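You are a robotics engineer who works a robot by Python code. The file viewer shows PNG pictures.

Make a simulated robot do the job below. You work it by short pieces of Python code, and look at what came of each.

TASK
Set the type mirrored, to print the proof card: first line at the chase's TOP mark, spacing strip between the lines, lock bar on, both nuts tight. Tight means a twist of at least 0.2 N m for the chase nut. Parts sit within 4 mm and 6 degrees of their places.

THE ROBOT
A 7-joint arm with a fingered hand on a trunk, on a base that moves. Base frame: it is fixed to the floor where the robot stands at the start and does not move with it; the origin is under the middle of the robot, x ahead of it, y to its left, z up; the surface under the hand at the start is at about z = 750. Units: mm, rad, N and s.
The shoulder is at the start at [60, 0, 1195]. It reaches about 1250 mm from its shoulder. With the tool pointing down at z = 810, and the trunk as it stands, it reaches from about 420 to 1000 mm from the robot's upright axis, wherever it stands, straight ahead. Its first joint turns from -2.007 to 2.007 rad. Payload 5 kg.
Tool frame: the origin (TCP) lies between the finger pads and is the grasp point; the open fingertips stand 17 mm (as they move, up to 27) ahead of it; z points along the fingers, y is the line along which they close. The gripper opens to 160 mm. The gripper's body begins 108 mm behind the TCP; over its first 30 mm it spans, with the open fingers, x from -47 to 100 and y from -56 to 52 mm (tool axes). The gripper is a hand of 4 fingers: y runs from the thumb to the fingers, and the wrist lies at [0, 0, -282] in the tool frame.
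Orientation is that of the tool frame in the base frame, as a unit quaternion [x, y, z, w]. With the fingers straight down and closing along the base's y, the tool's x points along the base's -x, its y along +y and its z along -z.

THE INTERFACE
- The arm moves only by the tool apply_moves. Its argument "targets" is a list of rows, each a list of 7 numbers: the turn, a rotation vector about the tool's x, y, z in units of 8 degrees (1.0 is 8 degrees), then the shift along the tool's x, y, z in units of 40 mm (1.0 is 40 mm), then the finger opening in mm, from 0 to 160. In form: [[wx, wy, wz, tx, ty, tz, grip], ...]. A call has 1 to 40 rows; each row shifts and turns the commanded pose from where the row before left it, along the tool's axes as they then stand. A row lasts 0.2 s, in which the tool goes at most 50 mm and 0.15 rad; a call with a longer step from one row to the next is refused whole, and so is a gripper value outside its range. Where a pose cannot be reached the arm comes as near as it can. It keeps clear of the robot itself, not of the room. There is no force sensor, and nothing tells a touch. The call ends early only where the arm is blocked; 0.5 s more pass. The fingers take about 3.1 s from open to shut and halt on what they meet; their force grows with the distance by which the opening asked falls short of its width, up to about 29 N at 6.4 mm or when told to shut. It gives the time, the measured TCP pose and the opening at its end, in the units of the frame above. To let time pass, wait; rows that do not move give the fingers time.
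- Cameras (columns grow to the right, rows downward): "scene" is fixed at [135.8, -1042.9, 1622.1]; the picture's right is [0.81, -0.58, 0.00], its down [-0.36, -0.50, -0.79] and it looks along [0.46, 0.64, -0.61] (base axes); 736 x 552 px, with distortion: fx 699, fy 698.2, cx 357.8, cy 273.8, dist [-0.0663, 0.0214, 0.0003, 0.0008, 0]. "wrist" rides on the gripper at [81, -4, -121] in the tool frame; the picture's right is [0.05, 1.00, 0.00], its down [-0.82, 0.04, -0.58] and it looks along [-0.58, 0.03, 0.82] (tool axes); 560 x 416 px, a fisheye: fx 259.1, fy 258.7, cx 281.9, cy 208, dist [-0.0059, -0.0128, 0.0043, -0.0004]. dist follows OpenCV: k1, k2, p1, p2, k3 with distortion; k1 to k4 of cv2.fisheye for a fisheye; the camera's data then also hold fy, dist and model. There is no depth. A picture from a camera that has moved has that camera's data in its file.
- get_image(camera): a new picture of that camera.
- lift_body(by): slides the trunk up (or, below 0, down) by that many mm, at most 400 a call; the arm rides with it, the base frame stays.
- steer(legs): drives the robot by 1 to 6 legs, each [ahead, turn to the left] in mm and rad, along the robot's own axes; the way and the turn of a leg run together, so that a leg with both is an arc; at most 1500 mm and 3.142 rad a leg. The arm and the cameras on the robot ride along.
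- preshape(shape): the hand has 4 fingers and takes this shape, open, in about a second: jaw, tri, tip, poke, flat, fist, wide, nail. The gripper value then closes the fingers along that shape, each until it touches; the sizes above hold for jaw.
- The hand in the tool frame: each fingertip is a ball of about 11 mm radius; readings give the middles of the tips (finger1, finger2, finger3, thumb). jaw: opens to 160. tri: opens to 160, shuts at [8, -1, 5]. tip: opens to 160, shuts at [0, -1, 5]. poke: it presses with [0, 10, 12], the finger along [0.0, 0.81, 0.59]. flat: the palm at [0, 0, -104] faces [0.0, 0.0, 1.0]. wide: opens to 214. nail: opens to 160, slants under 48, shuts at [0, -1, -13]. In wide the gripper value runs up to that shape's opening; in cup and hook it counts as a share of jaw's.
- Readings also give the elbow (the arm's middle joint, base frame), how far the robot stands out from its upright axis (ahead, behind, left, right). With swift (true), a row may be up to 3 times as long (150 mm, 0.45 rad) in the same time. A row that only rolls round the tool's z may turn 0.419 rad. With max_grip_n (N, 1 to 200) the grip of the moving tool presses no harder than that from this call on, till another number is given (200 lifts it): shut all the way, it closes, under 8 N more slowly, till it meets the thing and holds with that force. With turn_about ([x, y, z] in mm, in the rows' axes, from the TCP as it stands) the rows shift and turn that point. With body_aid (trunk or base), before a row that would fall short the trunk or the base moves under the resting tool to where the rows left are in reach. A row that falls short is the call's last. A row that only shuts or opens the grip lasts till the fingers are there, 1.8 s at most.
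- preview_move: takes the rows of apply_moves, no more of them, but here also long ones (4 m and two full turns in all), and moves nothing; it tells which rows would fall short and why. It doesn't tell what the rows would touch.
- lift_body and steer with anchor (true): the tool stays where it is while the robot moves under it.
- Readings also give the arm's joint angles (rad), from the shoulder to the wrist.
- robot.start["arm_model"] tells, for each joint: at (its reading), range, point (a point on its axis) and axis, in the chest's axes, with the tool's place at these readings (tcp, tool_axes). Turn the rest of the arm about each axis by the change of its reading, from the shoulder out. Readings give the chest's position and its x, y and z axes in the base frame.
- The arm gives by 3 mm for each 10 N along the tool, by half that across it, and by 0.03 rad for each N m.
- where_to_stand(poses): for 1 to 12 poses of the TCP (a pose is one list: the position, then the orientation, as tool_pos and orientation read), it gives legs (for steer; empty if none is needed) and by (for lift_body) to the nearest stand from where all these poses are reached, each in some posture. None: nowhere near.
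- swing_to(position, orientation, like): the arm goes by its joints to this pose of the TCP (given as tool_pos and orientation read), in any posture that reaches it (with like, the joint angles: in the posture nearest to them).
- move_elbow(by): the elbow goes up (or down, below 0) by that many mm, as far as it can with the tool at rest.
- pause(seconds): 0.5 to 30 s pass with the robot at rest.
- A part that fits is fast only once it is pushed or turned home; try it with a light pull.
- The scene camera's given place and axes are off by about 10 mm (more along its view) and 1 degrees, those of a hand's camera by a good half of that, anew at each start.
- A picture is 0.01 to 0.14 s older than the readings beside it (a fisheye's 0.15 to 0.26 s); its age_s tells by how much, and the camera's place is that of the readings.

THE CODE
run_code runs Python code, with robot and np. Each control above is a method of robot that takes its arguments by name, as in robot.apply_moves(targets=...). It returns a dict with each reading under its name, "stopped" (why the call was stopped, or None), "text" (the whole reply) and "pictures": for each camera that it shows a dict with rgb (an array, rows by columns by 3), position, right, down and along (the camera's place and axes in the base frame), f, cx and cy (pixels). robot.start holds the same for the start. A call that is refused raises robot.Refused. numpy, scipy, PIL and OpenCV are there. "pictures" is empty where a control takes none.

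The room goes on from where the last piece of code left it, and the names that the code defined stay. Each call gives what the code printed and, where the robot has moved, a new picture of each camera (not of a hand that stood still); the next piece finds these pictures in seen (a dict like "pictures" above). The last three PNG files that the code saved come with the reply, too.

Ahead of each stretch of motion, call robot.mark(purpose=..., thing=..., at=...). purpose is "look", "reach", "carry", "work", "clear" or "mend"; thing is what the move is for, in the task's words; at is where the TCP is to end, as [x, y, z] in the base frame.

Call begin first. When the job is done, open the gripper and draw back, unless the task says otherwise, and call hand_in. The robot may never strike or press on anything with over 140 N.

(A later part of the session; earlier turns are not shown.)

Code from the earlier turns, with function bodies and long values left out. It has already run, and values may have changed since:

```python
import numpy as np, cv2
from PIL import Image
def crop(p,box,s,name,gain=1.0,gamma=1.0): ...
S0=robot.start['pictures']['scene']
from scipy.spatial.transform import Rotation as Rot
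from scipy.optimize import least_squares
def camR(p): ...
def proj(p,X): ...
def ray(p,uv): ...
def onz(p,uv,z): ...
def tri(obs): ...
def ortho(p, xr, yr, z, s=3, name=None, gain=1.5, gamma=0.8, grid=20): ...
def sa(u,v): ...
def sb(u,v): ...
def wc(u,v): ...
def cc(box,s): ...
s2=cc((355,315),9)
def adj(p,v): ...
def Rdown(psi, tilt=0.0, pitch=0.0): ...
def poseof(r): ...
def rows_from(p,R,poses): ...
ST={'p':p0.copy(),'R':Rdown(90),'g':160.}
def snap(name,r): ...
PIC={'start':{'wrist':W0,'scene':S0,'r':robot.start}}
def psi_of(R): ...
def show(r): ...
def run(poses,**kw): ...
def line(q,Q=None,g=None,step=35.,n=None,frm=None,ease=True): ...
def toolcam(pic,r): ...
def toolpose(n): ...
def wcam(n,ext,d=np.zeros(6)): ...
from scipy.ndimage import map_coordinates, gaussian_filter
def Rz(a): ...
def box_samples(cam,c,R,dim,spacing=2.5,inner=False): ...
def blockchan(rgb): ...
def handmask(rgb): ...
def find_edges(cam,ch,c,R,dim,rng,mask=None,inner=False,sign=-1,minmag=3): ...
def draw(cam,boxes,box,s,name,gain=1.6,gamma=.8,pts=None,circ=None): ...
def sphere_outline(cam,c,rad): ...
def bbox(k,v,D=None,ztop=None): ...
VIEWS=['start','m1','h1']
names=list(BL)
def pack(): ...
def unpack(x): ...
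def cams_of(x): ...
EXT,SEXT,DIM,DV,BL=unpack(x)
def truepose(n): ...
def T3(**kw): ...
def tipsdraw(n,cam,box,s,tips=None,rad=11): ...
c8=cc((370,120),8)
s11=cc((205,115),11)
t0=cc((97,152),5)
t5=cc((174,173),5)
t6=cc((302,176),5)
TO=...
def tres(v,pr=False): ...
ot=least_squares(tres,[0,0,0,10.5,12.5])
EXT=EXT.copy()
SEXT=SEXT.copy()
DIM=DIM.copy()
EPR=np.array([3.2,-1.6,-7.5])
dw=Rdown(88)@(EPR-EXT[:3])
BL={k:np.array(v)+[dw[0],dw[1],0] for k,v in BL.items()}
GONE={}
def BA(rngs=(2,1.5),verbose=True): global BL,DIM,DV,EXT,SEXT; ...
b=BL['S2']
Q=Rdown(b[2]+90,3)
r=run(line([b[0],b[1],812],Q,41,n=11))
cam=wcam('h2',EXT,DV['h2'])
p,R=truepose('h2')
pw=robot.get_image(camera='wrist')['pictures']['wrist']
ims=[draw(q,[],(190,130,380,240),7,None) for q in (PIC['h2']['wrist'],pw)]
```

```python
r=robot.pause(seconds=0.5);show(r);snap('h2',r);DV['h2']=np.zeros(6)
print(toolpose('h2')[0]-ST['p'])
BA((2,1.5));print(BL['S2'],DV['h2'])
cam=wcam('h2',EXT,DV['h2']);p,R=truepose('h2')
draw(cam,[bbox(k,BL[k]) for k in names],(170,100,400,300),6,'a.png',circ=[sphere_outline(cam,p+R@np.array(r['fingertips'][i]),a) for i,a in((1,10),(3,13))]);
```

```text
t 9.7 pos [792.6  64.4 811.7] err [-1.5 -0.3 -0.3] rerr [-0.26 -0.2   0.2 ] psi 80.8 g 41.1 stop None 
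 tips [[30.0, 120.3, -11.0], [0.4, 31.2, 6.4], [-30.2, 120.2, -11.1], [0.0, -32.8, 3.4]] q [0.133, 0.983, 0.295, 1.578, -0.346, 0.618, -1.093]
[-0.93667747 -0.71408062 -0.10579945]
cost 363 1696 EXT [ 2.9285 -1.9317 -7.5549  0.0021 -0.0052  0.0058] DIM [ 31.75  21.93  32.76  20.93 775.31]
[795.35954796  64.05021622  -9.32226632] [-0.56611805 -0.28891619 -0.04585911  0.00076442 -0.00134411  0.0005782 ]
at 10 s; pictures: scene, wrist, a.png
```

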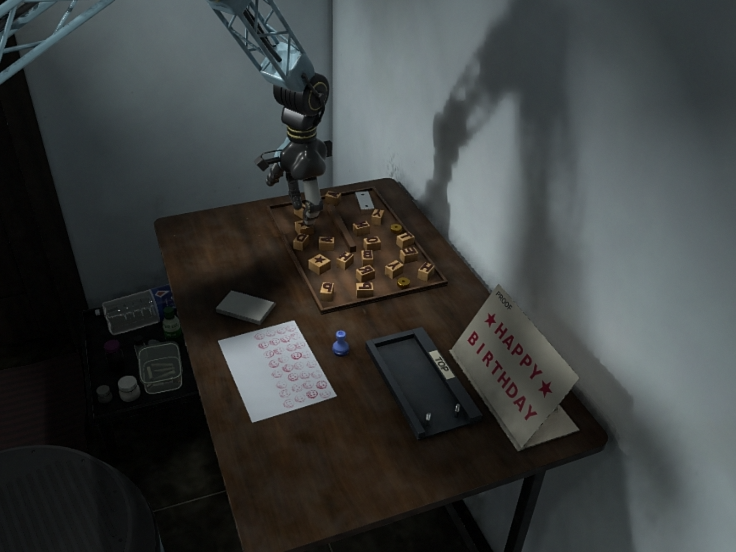

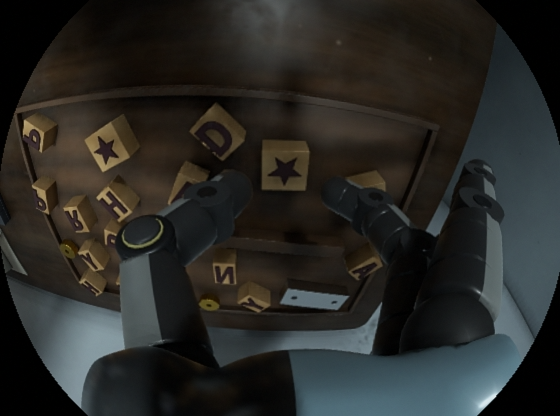

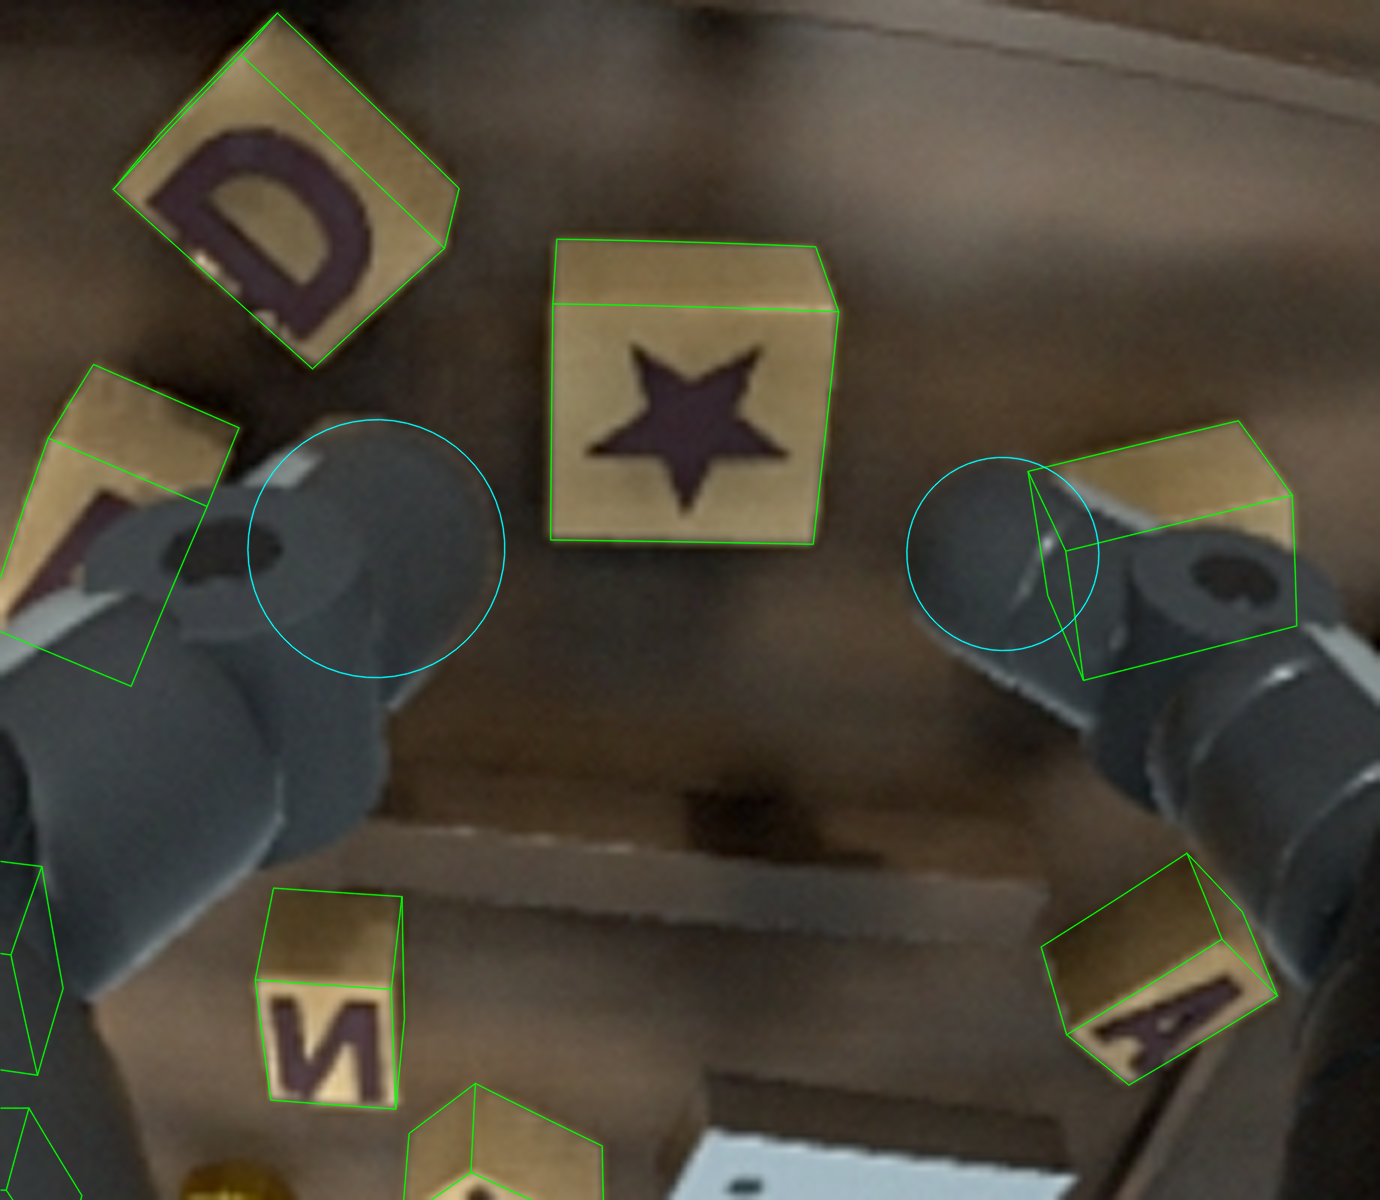

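```python
PIN=np.array([0,.7,4.9])
def hold(n=1,g=None): return [(ST['p'],ST['R'],ST['g'] if g is None else g)]*n
def then(P,q,Q=None,g=None,**kw): return P+line(q,Q,g,frm=P[-1],**kw)
b=BL['S2'];Q=Rdown(b[2]+90,3)
pt,Rt=truepose('h2');off=ST['p']-pt
tgt=np.array([b[0],b[1],DIM[4]-4])+Rz(b[2])@[1.5,0,0]-Q@PIN
print(tgt,off)
P=line(tgt+off*.7,Q,41,n=5)
r=run(P+[P[-1]]);show(r);snap('g0',r)
r=run(hold(1,0),max_grip_n=8);show(r);snap('g1',r)
robot.mark(purpose='carry',thing='star type block',at=[760,-360,780])
P=line(ST['p']+[0,0,30],n=4);r=run(P+[P[-1]]);show(r);snap('g2',r)
ims=[]
for n in('g0','g1','g2'):
    cam=wcam(n,EXT);p,R=truepose(n)
    ims.append(draw(cam,[bbox('S2',BL['S2'])] if n!='g2' else [],(200,130,370,260),5,None,gain=2.2,circ=[sphere_outline(cam,p+R@np.array(PIC[n]['r']['fingertips'][i]),a) for i,a in((1,10),(3,13))]))
Image.fromarray(np.vstack([np.hstack(ims[:2]),np.hstack([ims[2],ims[2]*0])])).save('a.png')
```

```text
[796.68496047  62.86436765 776.16799757] [1.50279551 1.00299681 0.15165856]
t 11.2 pos [797.1  63.8 776.5] err [-0.6  0.2  0.2] rerr [-0.26 -0.2   0.14] psi 80.8 g 41.0 stop None 
 tips [[30.0, 120.3, -11.0], [0.4, 31.2, 6.4], [-30.2, 120.2, -11.1], [0.0, -32.8, 3.4]] q [0.122, 1.042, 0.283, 1.545, -0.356, 0.59, -1.091]
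t 12.3 pos [797.1  63.6 776.5] err [-0.6  0.   0.2] rerr [-0.26 -0.2   0.14] psi 80.8 g 31.2 stop None 
 tips [[30.2, 117.7, -8.7], [-0.9, 26.0, 6.3], [-30.3, 118.7, -8.4], [0.2, -26.1, 4.6]] q [0.122, 1.042, 0.281, 1.545, -0.356, 0.59, -1.091]
t 13.6 pos [796.9  61.7 807. ] err [-0.8 -1.9  0.7] rerr [0.01 0.24 0.14] psi 80.8 g 31.1 stop None 
 tips [[29.7, 100.8, 1.6], [-0.9, 26.0, 6.3], [-29.9, 100.9, 1.2], [0.2, -26.1, 4.6]] q [0.138, 0.998, 0.3, 1.557, -0.344, 0.63, -1.101]
at 14 s; pictures: scene, wrist, a.png
```

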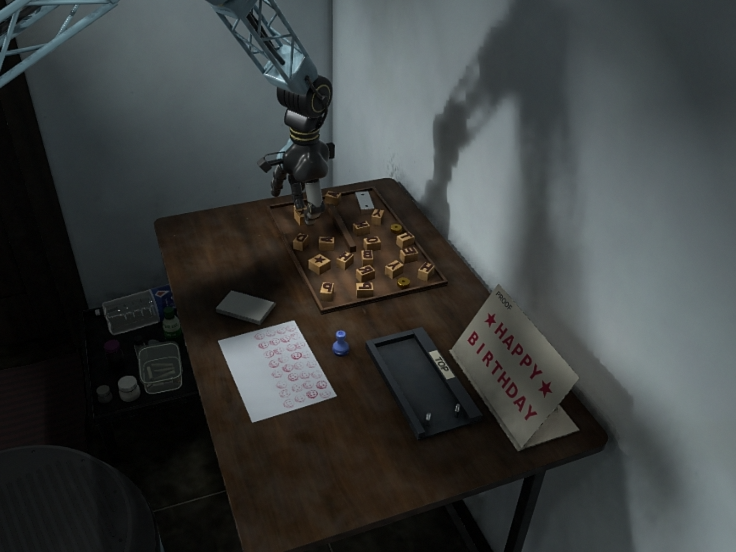

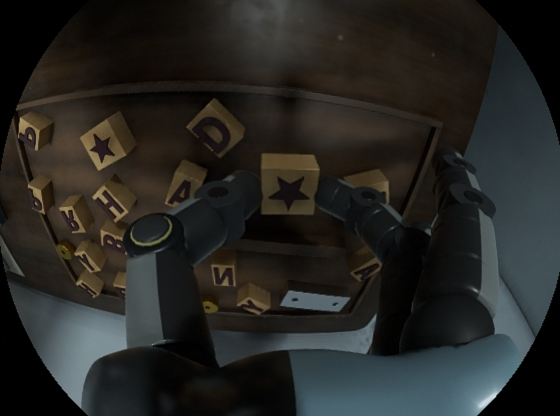

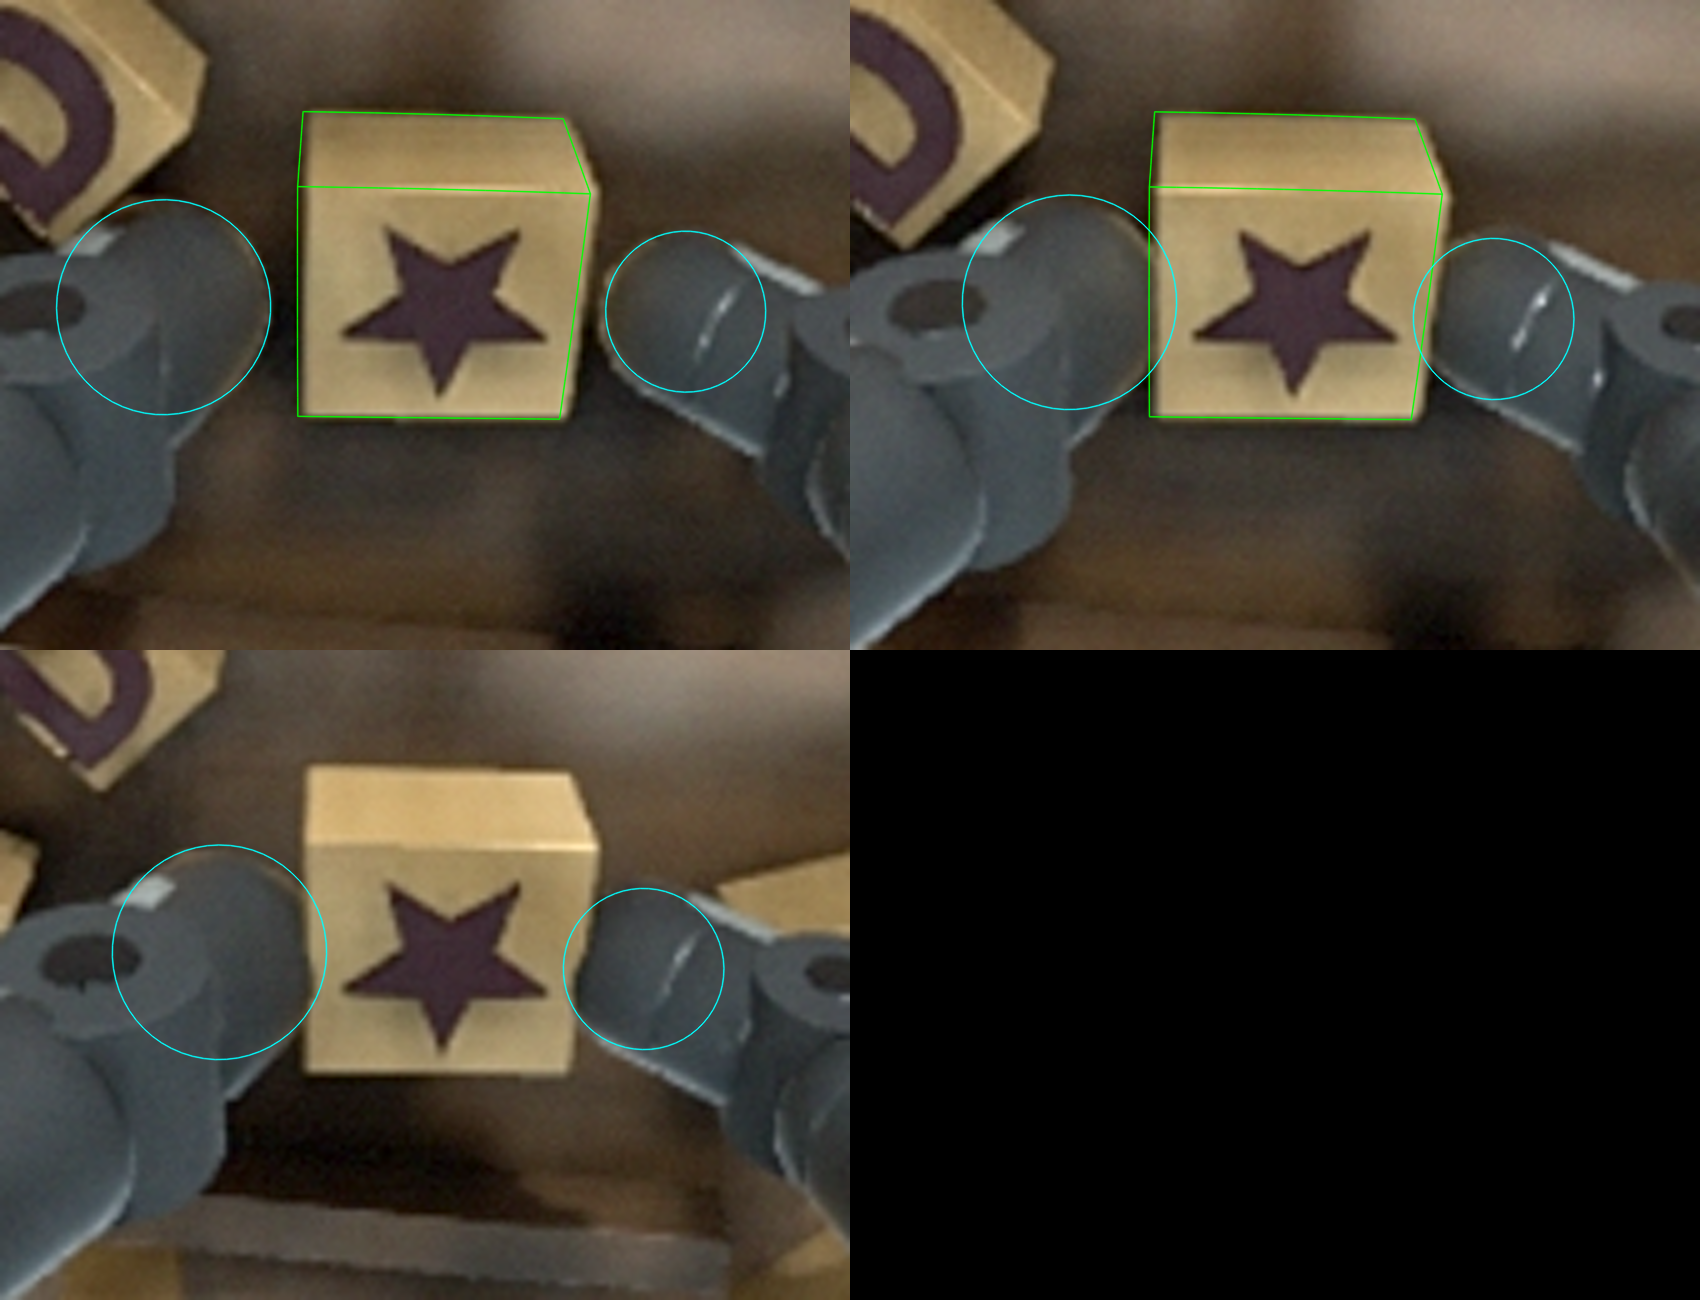

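```python
from scipy.interpolate import CubicSpline, PchipInterpolator
def path(way,g=None,v=42.,w=.3,nmin=3,settle=1):
    # way: list of (pos,psi,tilt[,pitch]); smooth path from the commanded pose; psi unwrapped
    cur=ST.get('ang');pts=[np.r_[ST['p'],cur]]+[np.r_[q[0],q[1],q[2],q[3] if len(q)>3 else 0] for q in way]
    pts=np.array(pts,float);sc=np.array([1,1,1]+[v/np.degrees(w)]+[v/6.]*2)
    d=np.r_[0,np.cumsum(np.maximum(np.linalg.norm(np.diff(pts,axis=0)*sc,axis=1),1e-3))]
    f=PchipInterpolator(d,pts);u=np.linspace(0,d[-1],400);F=f(u)
    dd=np.diff(F,axis=0);cost=np.maximum(np.linalg.norm(dd[:,:3],axis=1)/v,np.radians(np.linalg.norm(dd[:,3:],axis=1))/.135)
    L=np.r_[0,np.cumsum(cost+1e-9)];n=max(nmin,int(np.ceil(L[-1]+2.5)))
    sp=np.minimum(1,np.minimum(np.arange(n)+.7,np.arange(n)[::-1]+.5)/2.6);sp=np.cumsum(sp)/sp.sum()*L[-1]
    G=f(np.interp(sp,L,u));g=ST['g'] if g is None else g
    gs=g if np.ndim(g) else [g]*n
    P=[(a[:3],Rdown(*a[3:]),gs[min(i,len(gs)-1)]) for i,a in enumerate(G)]
    ST['ang_next']=G[-1][3:]
    return P+[P[-1]]*settle
def go(way,g=None,name=None,settle=1,v=42.,nmin=3,**kw):
    P=path(way,g,v=v,nmin=nmin,settle=settle);r=run(P,**kw);ST['ang']=ST['ang_next'];show(r)
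    if name: snap(name,r)
    return r
ST['ang']=np.array([BL['S2'][2]+90,3,0])
CH=np.array([702.4,-327.2,756.,-14.2]) # origin x,y, floor z, yaw
def chp(s,t,h=0): return CH[:3]+Rz(CH[3])@np.array([t,-s,h])
def tochase(X): q=(np.asarray(X)-CH[:3])@Rz(CH[3]);return np.stack([-q[...,1],q[...,0],q[...,2]],-1)
r=go([([790,-60,850],79,3),([768,-290,848],76,5),(chp(22,58,62),CH[3]+90,8)],g=28,name='c1',settle=2)
crop(PIC['c1']['wrist'],(30,40,400,300),4,'a.png',2.2,.8)
```

```text
t 17.1 pos [ 750.9 -362.9  816.7] err [-2.3 -0.1 -1.3] rerr [-0.02  0.06  0.15] psi 75.9 g 31.1 stop None 
 tips [[30.8, 101.3, 3.4], [-0.9, 26.0, 6.3], [-29.9, 101.4, 2.8], [0.2, -26.1, 4.6]] q [0.77, 1.079, 0.396, 1.375, -0.305, 0.791, -1.667]
at 17 s; pictures: scene, wrist, a.png
```

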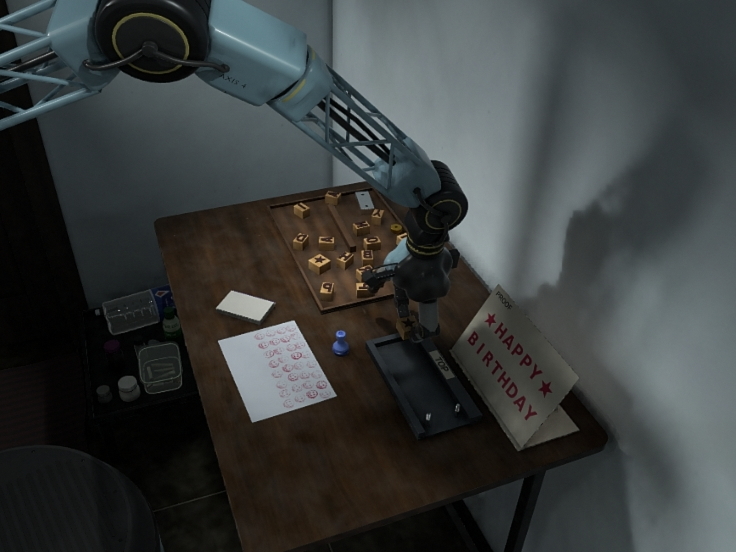

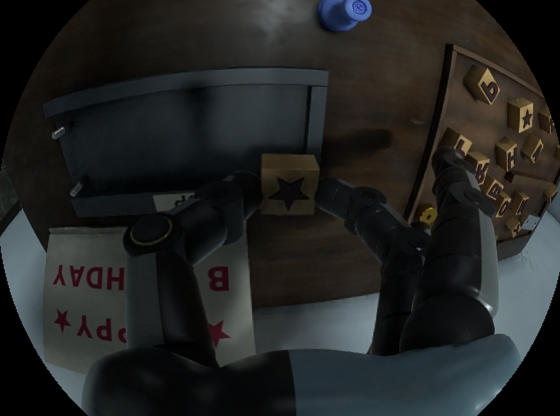

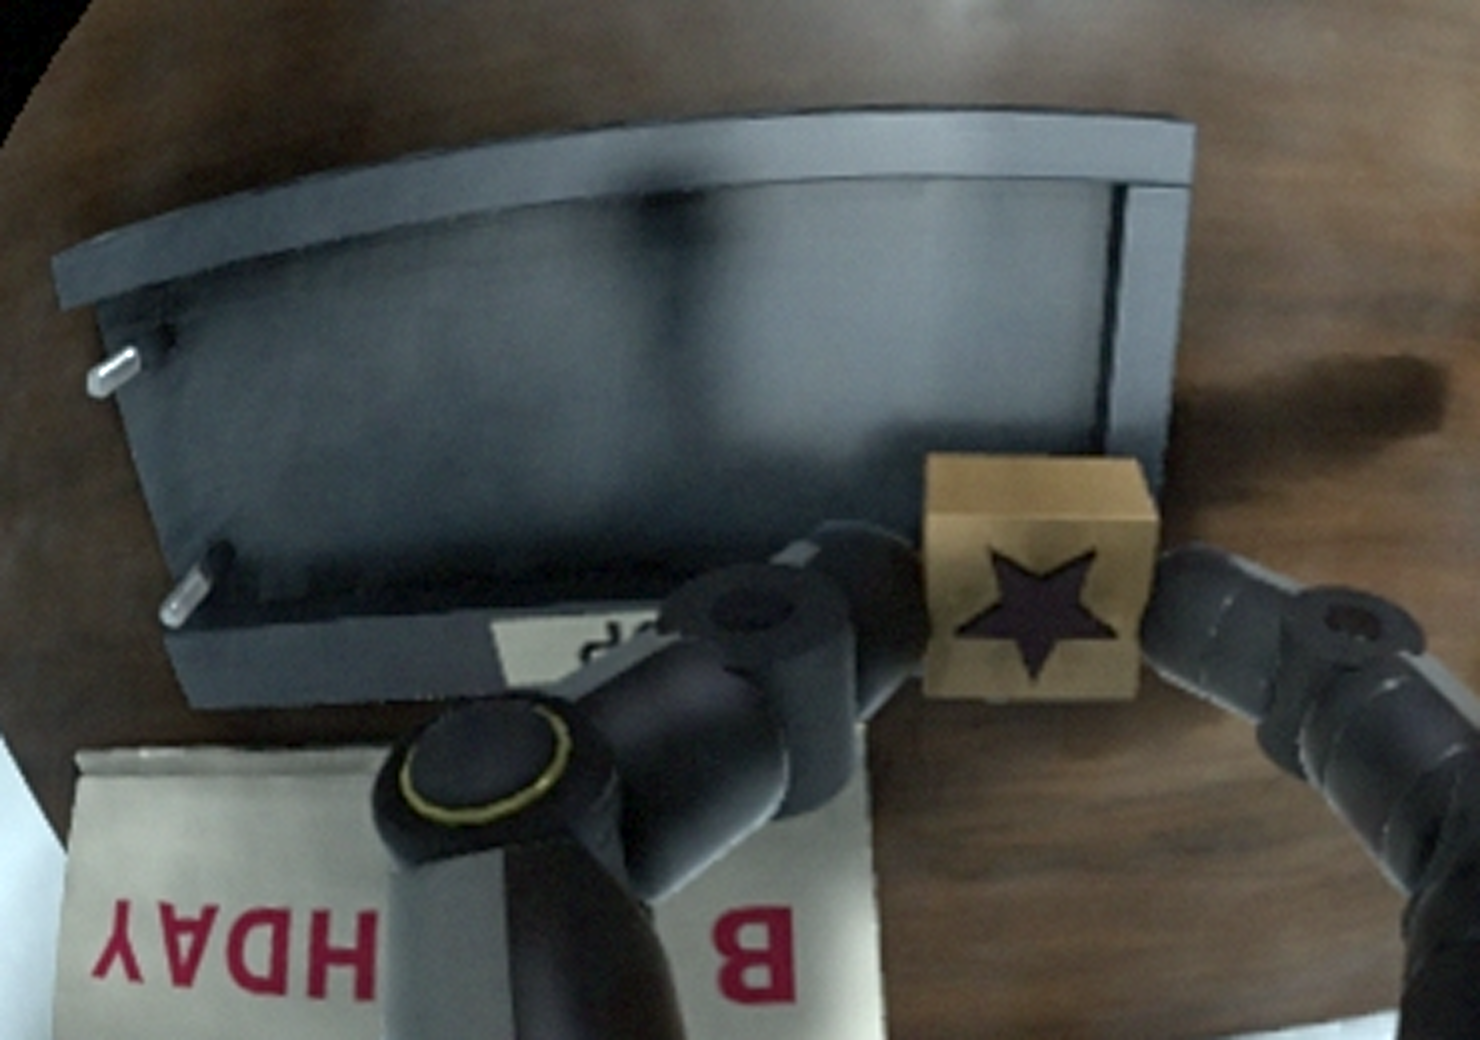

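```python
def hand_poly(tips):
    f=(tips[1][1]-26)*1.65;t=(tips[3][1]+26.1)*1.65
    th=[(262+t,175),(245+t,166),(228+t,168),(215+t*.8,176),(195+t*.7,183),(188+t*.6,193),(165+t*.3,208),(135+t*.3,212),(119+t*.2,232),(120,255),(120,350),(218,365),(198+t*.3,275),(228+t*.6,247),(245+t*.7,240),(249+t*.8,218),(262+t,208)]
    fi=[(316+f,180),(330+f,172),(355+f*.8,183),(378+f*.7,186),(390+f*.6,203),(410,218),(430,226),(434,160),(455,144),(495,156),(510,190),(505,340),(368,355),(380,268),(343+f*.7,230),(341+f*.8,218),(316+f,204)]
    m=np.zeros((416,560),np.uint8)
    for q in(th,fi,[(0,416),(80,380),(110,345),(520,330),(560,416)]): cv2.fillPoly(m,[np.round(q).astype(np.int32)],1)
    yy,xx=np.mgrid[:416,:560];m[np.hypot(xx-280,yy-208)>272]=1
    return cv2.dilate(m,np.ones((5,5)))
def occluded(cam,X,boxes,shrink=.3):
    o_=np.array(cam['position']);occ=np.zeros(len(X),bool)
    for c,R,dim in boxes:
        a=R.T@(o_-c);d=(X-o_)@R;d=np.where(np.abs(d)<1e-9,1e-9,d);h=np.array(dim)/2-shrink
        t1=(-h-a)/d;t2=(h-a)/d;tn=np.minimum(t1,t2).max(1);tf=np.maximum(t1,t2).min(1)
        occ|=(tn<tf)&(tn<1)&(tf>0)
    return occ
def logimg(rgb): return gaussian_filter(np.log(rgb.astype(np.float32)+12),(.5,.5,0))
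def seg_search(cam,LI,X,D,rng,minmag=.04):
    uv=proj(cam,X);t=proj(cam,X+D*.5)-uv;t/=np.linalg.norm(t,axis=1,keepdims=True);nn=np.c_[-t[:,1],t[:,0]]
    ds=np.arange(-rng-1,rng+1.01,.25);pr=0
    for k in(-2,-1,0,1,2):
        P=(uv[:,None]+ds[None,:,None]*nn[:,None]+k*t[:,None]).astype(np.float32)
        pr=pr+np.stack([map_coordinates(LI[...,c],[P[...,1],P[...,0]],order=1,mode='nearest') for c in range(3)],-1)/5
    pr=gaussian_filter(np.exp(pr),(0,1.2,0));g=np.linalg.norm(pr[:,4:]-pr[:,:-4],axis=-1)/pr.mean((1,2))[:,None];dd=ds[2:-2]
    i=np.argmax(g*np.exp(-.5*(dd/(1.2*rng))**2),1);ii=np.arange(len(i))
    for _ in range(2):
        i=np.clip(i,1,len(dd)-2);i=i+(g[ii,i+1]>g[ii,i]).astype(int)-(g[ii,i-1]>g[ii,i]).astype(int)
    ok=(i>0)&(i<len(dd)-1);i=np.clip(i,1,len(dd)-2)
    a,b,c2=g[ii,i-1],g[ii,i],g[ii,i+1];off=dd[i]+.25*np.clip(.5*(a-c2)/(a-2*b+c2-1e-9),-1,1)
    return ok&(b>minmag),uv+off[:,None]*nn,nn
CD=np.array([80.5,213,10,12,12,20,6.]) # W,L,wall h,bottom,left,top wall,base
def chase_segs(d):
    W,L,h,tb,tl,tt,hb=d
    return np.array([[(-tl,-tb,h),(L,-tb,h)],[(0,0,h),(L,0,h)],[(-tl,-tb,h),(-tl,W+tt,h)],[(0,0,h),(0,W,h)],[(0,W,h),(L,W,h)],[(-tl,W+tt,h),(L,W+tt,h)],[(L,-tb,h),(L,0,h)],[(L,W,h),(L,W+tt,h)],
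     [(0,0,0),(0,W,0)],[(0,W,0),(L,W,0)],[(L,0,0),(L,W,0)],[(-tl,-tb,-hb),(L,-tb,-hb)],[(-tl,-tb,-hb),(-tl,W+tt,-hb)],[(L,-tb,-hb),(L,W+tt,-hb)]],float)
def c2w(Q,ch=None):
    ch=CH if ch is None else ch;Q=np.asarray(Q,float);return ch[:3]+np.stack([Q[...,1],-Q[...,0],Q[...,2]],-1)@Rz(ch[3]).T
def cbox(s0,s1,t0,t1,h0,h1): return c2w([(s0+s1)/2,(t0+t1)/2,(h0+h1)/2]),Rz(CH[3]),np.array([t1-t0,s1-s0,h1-h0])
def chase_boxes():
    W,L,h,tb,tl,tt,hb=CD
    return [cbox(-tl,L,-tb,0,-hb,h),cbox(-tl,0,0,W,-hb,h),cbox(-tl,L,W,W+tt,-hb,h),cbox(-tl,L,-tb,W+tt,-hb,0)]
def chase_obs(cam,rng,mask=None,occ=[],skip=()):
    S=chase_segs(CD);J=[];F=[]
    for j,(a,b) in enumerate(S):
        if j in skip: continue
        Lg=np.linalg.norm(b-a);n=max(2,int(Lg/4));f=(2.5+(np.arange(n)+.5)/n*(Lg-5))/Lg;J+=[j]*n;F+=list(f)
    J=np.array(J);F=np.array(F);X=c2w(S[J,0]+(S[J,1]-S[J,0])*F[:,None]);D=c2w(S[J,1])-c2w(S[J,0]);D/=np.linalg.norm(D,axis=1,keepdims=True)
    ok,uv,nn=seg_search(cam,logimg(cam['rgb']),X,D,rng)
    ok&=~occluded(cam,X,chase_boxes())&~occluded(cam,X,occ,-1.5)
    u0=proj(cam,X);H,W=cam['rgb'].shape[:2];ok&=(u0[:,0]>3)&(u0[:,0]<W-4)&(u0[:,1]>3)&(u0[:,1]<H-4)
    if mask is not None: ok&=map_coordinates(mask,[u0[:,1],u0[:,0]],order=0,mode='nearest')==0
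    return J[ok],F[ok],uv[ok],nn[ok]
def chase_res(cam,ob,ch,cd):
    J,F,uv,nn=ob;S=chase_segs(cd);return ((proj(cam,c2w(S[J,0]+(S[J,1]-S[J,0])*F[:,None],ch))-uv)*nn).sum(1)
rob=lambda q:np.sign(q)*np.sqrt(np.log1p(q*q))
def bdim(k): return np.array([32.,33. if k[0]=='S' else 22.,21.])-[.25,.15,.05]
def fit_inhand(n,k,c0=None,R0=None,rngs=(5,3,2,1.5),pr=(1.5,1.5,1.,.05,.04,.05)):
    cam=wcam(n,EXT);p,R=toolpose(n);dim=bdim(k)
    if R0 is None: R0=Rdown(90,3).T@Rz(0);c0=PIN+R0@[0,0,4-10.5]
    v=np.zeros(6);ch=blockchan(cam['rgb']);f=cam['rgb'].astype(np.float32)
    pose=lambda v:(p+R@(c0+v[:3]),R@Rot.from_rotvec(v[3:]).as_matrix()@R0)
    for rng in rngs:
        c,Rb=pose(v);U,uv,nn,sil=find_edges(cam,ch,c,Rb,dim,rng,None,inner=True,minmag=2)
        tp=PIC[n]['r']['fingertips'];X=(c+(U*dim)@Rb.T-p)@R
        ok=np.min([np.linalg.norm((X-np.array(tp[i]))*[1,1,.6],axis=1)-a for i,a in((1,10),(3,13))],0)>1.5
        U,uv,nn=U[ok],uv[ok],nn[ok]
        def res(v):
            c,Rb=pose(v);return np.r_[rob(((proj(cam,c+(U*dim)@Rb.T)-uv)*nn).sum(1)/.35),v/np.array(pr)]
        v=least_squares(res,v).x
    c,Rb=pose(v);return R.T@(c-p),R.T@Rb,v
HC,HR,v=fit_inhand('c1','S2');print('in hand',HC.round(2),v[:3].round(2),np.degrees(v[3:]).round(2))
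HC2,HR2,v=fit_inhand('g2','S2');print('in hand',HC2.round(2),v[:3].round(2),np.degrees(v[3:]).round(2))
HELD={'c1':('S2',HC,HR),'g2':('S2',HC2,HR2)}
def heldbox(n):
    if n not in HELD: return []
    k,c,Rb=HELD[n];p,R=truepose(n);return [(p+R@c,R@Rb,bdim(k))]
CV=['start','m1','c1'];DV['c1']=np.zeros(6)
for rng in(5,4,3,2,1.5):
    cs={n:wcam(n,EXT,DV[n]) for n in CV};cs['S']=adj(S0,SEXT)
    ob={n:chase_obs(c,rng if n=='c1' else min(rng,2),None if n=='S' else hand_poly(PIC[n]['r']['fingertips']),heldbox(n)) for n,c in cs.items()}
    def res(x):
        r=[rob(chase_res(c,ob[n],x[:4],x[4:11])/.4) for n,c in dict(cs,c1=wcam('c1',EXT,x[11:])).items()]
        return np.concatenate(r+[x[11:14]/.7,x[14:]/.003])
    oo=least_squares(res,np.r_[CH,CD,DV['c1']],x_scale='jac');CH,CD,DV['c1']=oo.x[:4],oo.x[4:11],oo.x[11:];print(round(oo.cost),len(oo.fun),oo.x.round(3))
cam=wcam('c1',EXT,DV['c1'])
draw(cam,chase_boxes()[:3]+heldbox('c1'),(30,50,350,240),5,'a.png',gain=2.2,pts=ob['c1'][2]);
draw(cs['S'],chase_boxes()[:3],(355,315,495,450),8,'b.png',gain=2.2,pts=ob['S'][2]);
```

```text
in hand [ 1.58  0.64 11.61] [1.58 0.28 0.22] [-0.3   0.95  0.2 ]
in hand [ 1.62  0.64 11.69] [1.62 0.28 0.3 ] [-0.26  1.03  0.08]
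494 1380 [ 702.665 -327.287  755.233  -13.67    80.585  215.57    11.862   11.199   11.279   21.155    5.995    1.616    0.315   -0.816    0.006    0.001    0.002]
465 1368 [ 702.678 -327.322  755.232  -13.661   80.579  215.608   11.853   11.223   11.293   21.152    6.063    1.606    0.301   -0.786    0.005    0.002    0.003]
435 1366 [ 702.68  -327.324  755.233  -13.661   80.58   215.6     11.851   11.227   11.294   21.149    6.064    1.605    0.295   -0.786    0.006    0.002    0.003]
403 1362 [ 702.676 -327.338  755.245  -13.66    80.567  215.597   11.841   11.224   11.319   21.167    6.071    1.588    0.248   -0.702    0.006    0.001    0.003]
354 1351 [ 702.684 -327.357  755.249  -13.67    80.576  215.644   11.835   11.222   11.313   21.159    6.176    1.624    0.252   -0.761    0.005    0.002    0.002]
at 17 s; pictures: a.png, b.png
```

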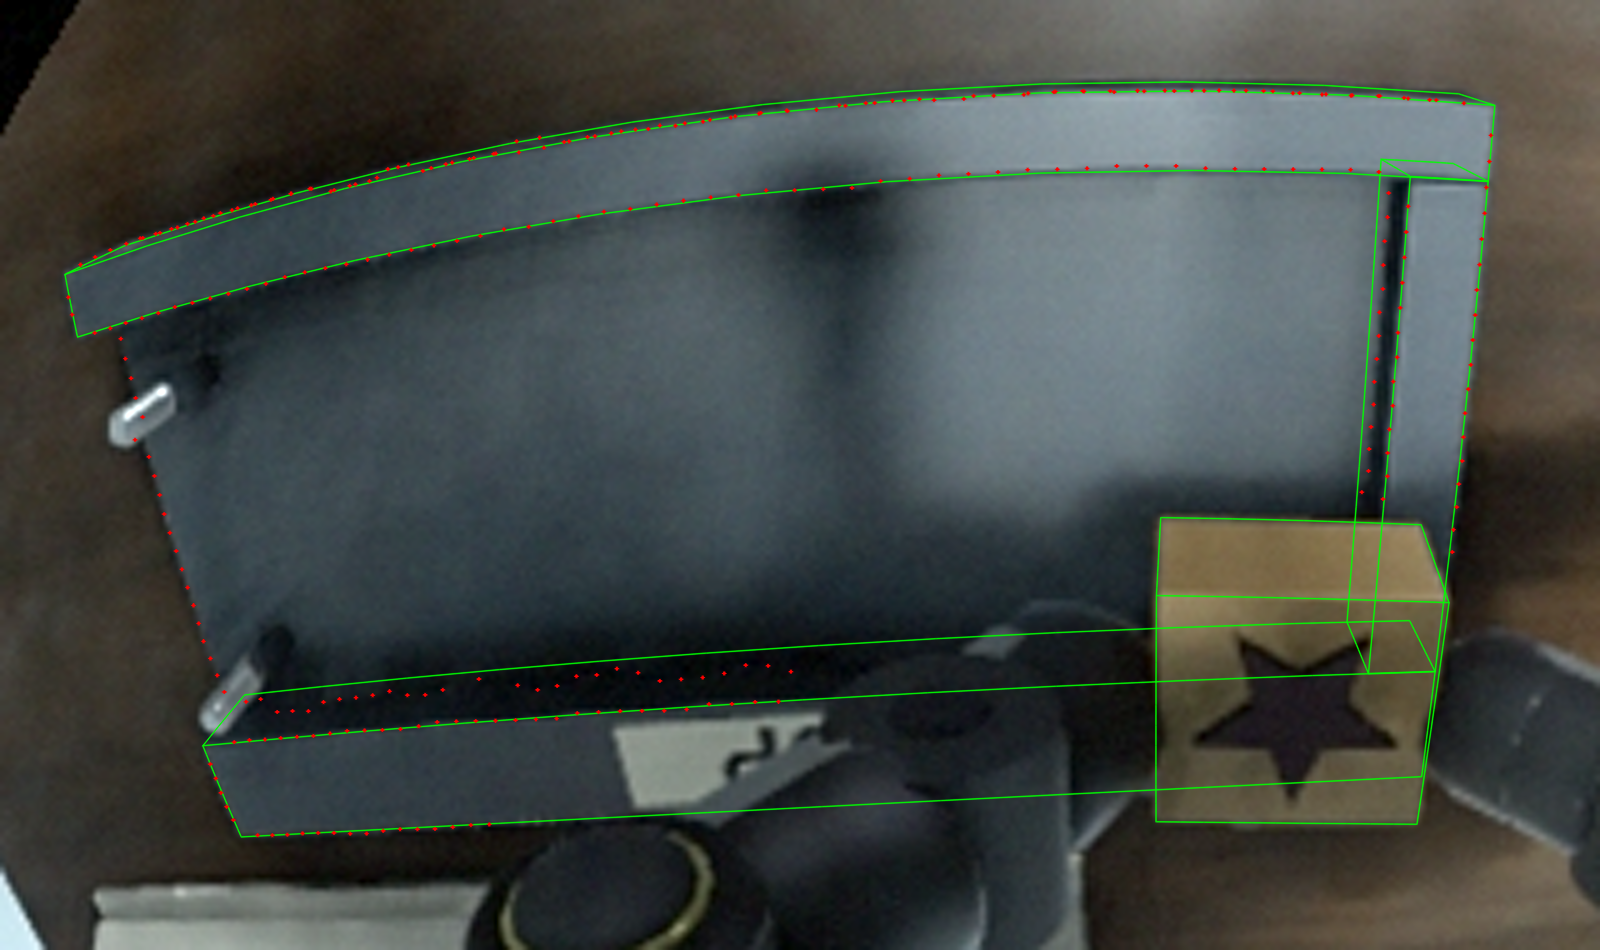

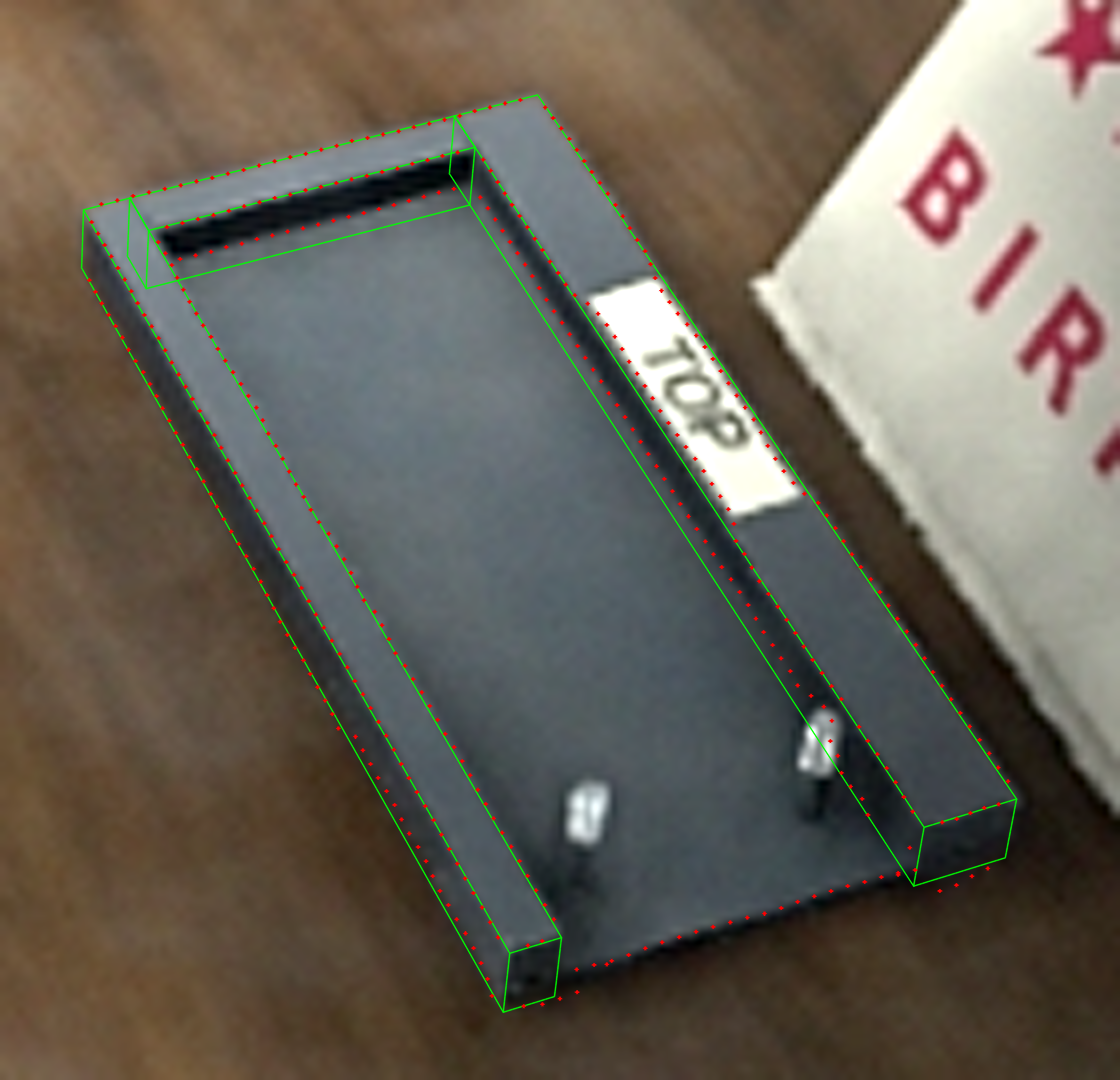

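```python
VIEWS=['start','m1','h1','h2','g0','g2','c1'];GONE['S2']=VIEWS.index('g2')
CV=['start','m1','c1','S']
OCC={}
def vmask(n,cam):
    if n=='S': return None
    m=handmask(cam['rgb']) if n in('start','m1','h1') else hand_poly(PIC[n]['r']['fingertips'])
    return m
def BA2(rngs=(2,1.5),verbose=True):
    global EXT,SEXT,DIM,DV,BL,CH,CD
    for n in VIEWS: DV.setdefault(n,np.zeros(6))
    star=np.array([k[0]=='S' for k in names])
    for it,rng in enumerate(rngs):
        x=pack();cams=cams_of(x);e,s,D,dv,bl=unpack(x);obs={};cob={}
        for n,cam in cams.items():
            ch=blockchan(cam['rgb']);m=vmask(n,cam);L=[]
            here=[k for k in names if n=='S' or VIEWS.index(n)<GONE.get(k,999)]
            for k in here:
                f=find_edges(cam,ch,*bbox(k,bl[k],D),rng,m)
                if f is None or len(f[0])<6: continue
                c,Rb,dm=bbox(k,bl[k],D);ok=~occluded(cam,c+(f[0]*dm)@Rb.T,[bbox(j,bl[j],D) for j in here if j!=k]+heldbox(n),-1.)
                L.append((np.full(ok.sum(),names.index(k)),)+tuple(a[ok] for a in f[:3]))
            if L: obs[n]=[np.concatenate(a) for a in zip(*L)]
            if n in CV: cob[n]=chase_obs(cam,rng,None if n=='S' else hand_poly(PIC[n]['r']['fingertips']),heldbox(n)+OCC.get(n,[]),skip=() if n=='S' else (9,11))
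        def res(y):
            x=y[11:];cams=cams_of(x);e,s,D,dv,bl=unpack(x);B=np.array([bl[k] for k in names]);r=[]
            for n,(j,U,uv,nn) in obs.items():
                l=U[:,0]*D[0];w=U[:,1]*np.where(star[j],D[2],D[1]);a=np.radians(B[j,2])
                X=np.c_[B[j,0]+l*np.cos(a)-w*np.sin(a),B[j,1]+l*np.sin(a)+w*np.cos(a),D[4]+(U[:,2]-.5)*D[3]]
                r.append(rob(((proj(cams[n],X)-uv)*nn).sum(1)/.4))
            for n,ob in cob.items(): r.append(rob(chase_res(cams[n],ob,y[:4],y[4:11])/.5))
            r+=[(e[:3]-EPR)/1.2,e[3:]/.007,s[:3]/10,s[3:]/.015]+[np.r_[dv[n][:3]/.4,dv[n][3:]/.002] for n in VIEWS]
            return np.concatenate(r)
        oo=least_squares(res,np.r_[CH,CD,x],x_scale='jac',max_nfev=10);CH,CD=oo.x[:4],oo.x[4:11]
        EXT,SEXT,DIM,DV,BL=unpack(oo.x[11:])
    if verbose: print('cost',round(oo.cost),len(oo.fun),'EXT',EXT.round(4),'DIM',DIM.round(2),'\nCH',CH.round(2),CD.round(2));[print(n,DV[n][:3].round(2),np.degrees(DV[n][3:]).round(2)) for n in VIEWS]
BA2((3,2,1.5))
def fit_box(c,yaw,dim,views,rngs=(3,2,1.5),zb=None):
    zb=DIM[4]-DIM[3] if zb is None else zb
    x=np.r_[c,yaw,dim];cams=cams_of(pack());B=lambda x:(np.array([x[0],x[1],zb+x[5]/2]),Rz(x[2]),x[3:6])
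    for rng in rngs:
        ob={}
        for n in views:
            cam=cams[n];c,Rb,dm=B(x);sm=box_samples(cam,c,Rb,dm,inner=True);U=np.array([s[0] for s in sm]);D=np.array([s[1] for s in sm])*dm@Rb.T;D/=np.linalg.norm(D,axis=1,keepdims=True)
            X=c+(U*dm)@Rb.T;ok,uv,nn=seg_search(cam,logimg(cam['rgb']),X,D,rng);ok&=~occluded(cam,X,[bbox(k,BL[k]) for k in names],-1.5)
            if n!='S': u0=proj(cam,X);ok&=map_coordinates(hand_poly(PIC[n]['r']['fingertips']),[u0[:,1],u0[:,0]],order=0,mode='nearest')==0
            ob[n]=U[ok],uv[ok],nn[ok]
        def res(x):
            c,Rb,dm=B(x);return np.concatenate([rob(((proj(cams[n],c+(U*dm)@Rb.T)-uv)*nn).sum(1)/.4) for n,(U,uv,nn) in ob.items()])
        x=least_squares(res,x).x
    return x,B(x)
STRIP,sbx=fit_box([867,28],73,[176,13,13],['S','start','m1','h2','g2'],(4,3,2,1.5));print('strip',STRIP.round(2))
BAR,bbx=fit_box([971,81],64.5,[79,31,14],['S','start','m1','h1','h2','g2'],(4,3,2,1.5));print('bar',BAR.round(2))
cams=cams_of(pack())
draw(cams['m1'],[sbx,bbx],(220,180,380,300),8,'a.png',gain=2.2);draw(cams['g2'],[sbx,bbx],(180,220,400,330),6,'b.png',gain=2.5);
c4=cc((30,40),4)
for a,b_ in((s2(664,890),c4(97,385)),(s2(927,808),c4(172,612))):
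    X,e=T3(S=a,c1=b_);print(tochase(X).round(1),e)
```

```text
cost 773 3718 EXT [ 2.7192 -1.6238 -7.3773  0.0014 -0.0068  0.0087] DIM [ 31.71  21.86  32.75  20.86 775.4 ] 
CH [ 701.94 -327.26  755.3   -13.81] [ 80.74 216.01  11.83  11.2   11.36  21.13   5.96]
start [-0.27  0.38  0.34] [-0.1   0.08 -0.09]
m1 [-0.59 -0.09  0.06] [-0.08  0.05 -0.04]
h1 [0.78 0.33 0.18] [-0.04  0.01  0.06]
h2 [-0.51 -0.3   0.05] [ 0.   -0.07  0.04]
g0 [ 0.07 -0.86  0.2 ] [ 0.07 -0.   -0.07]
g2 [ 0.18  0.31 -0.23] [-0.05 -0.2  -0.04]
c1 [ 0.33  0.25 -0.61] [0.16 0.06 0.09]
strip [868.39  24.86  72.8  178.42  14.25  14.6 ]
bar [971.02  80.21  65.39  77.42  31.47  15.62]
[195.9  14.3  27.5] 0.1
[195.4  66.3  27.7] 0.6
at 17 s; pictures: a.png, b.png
```

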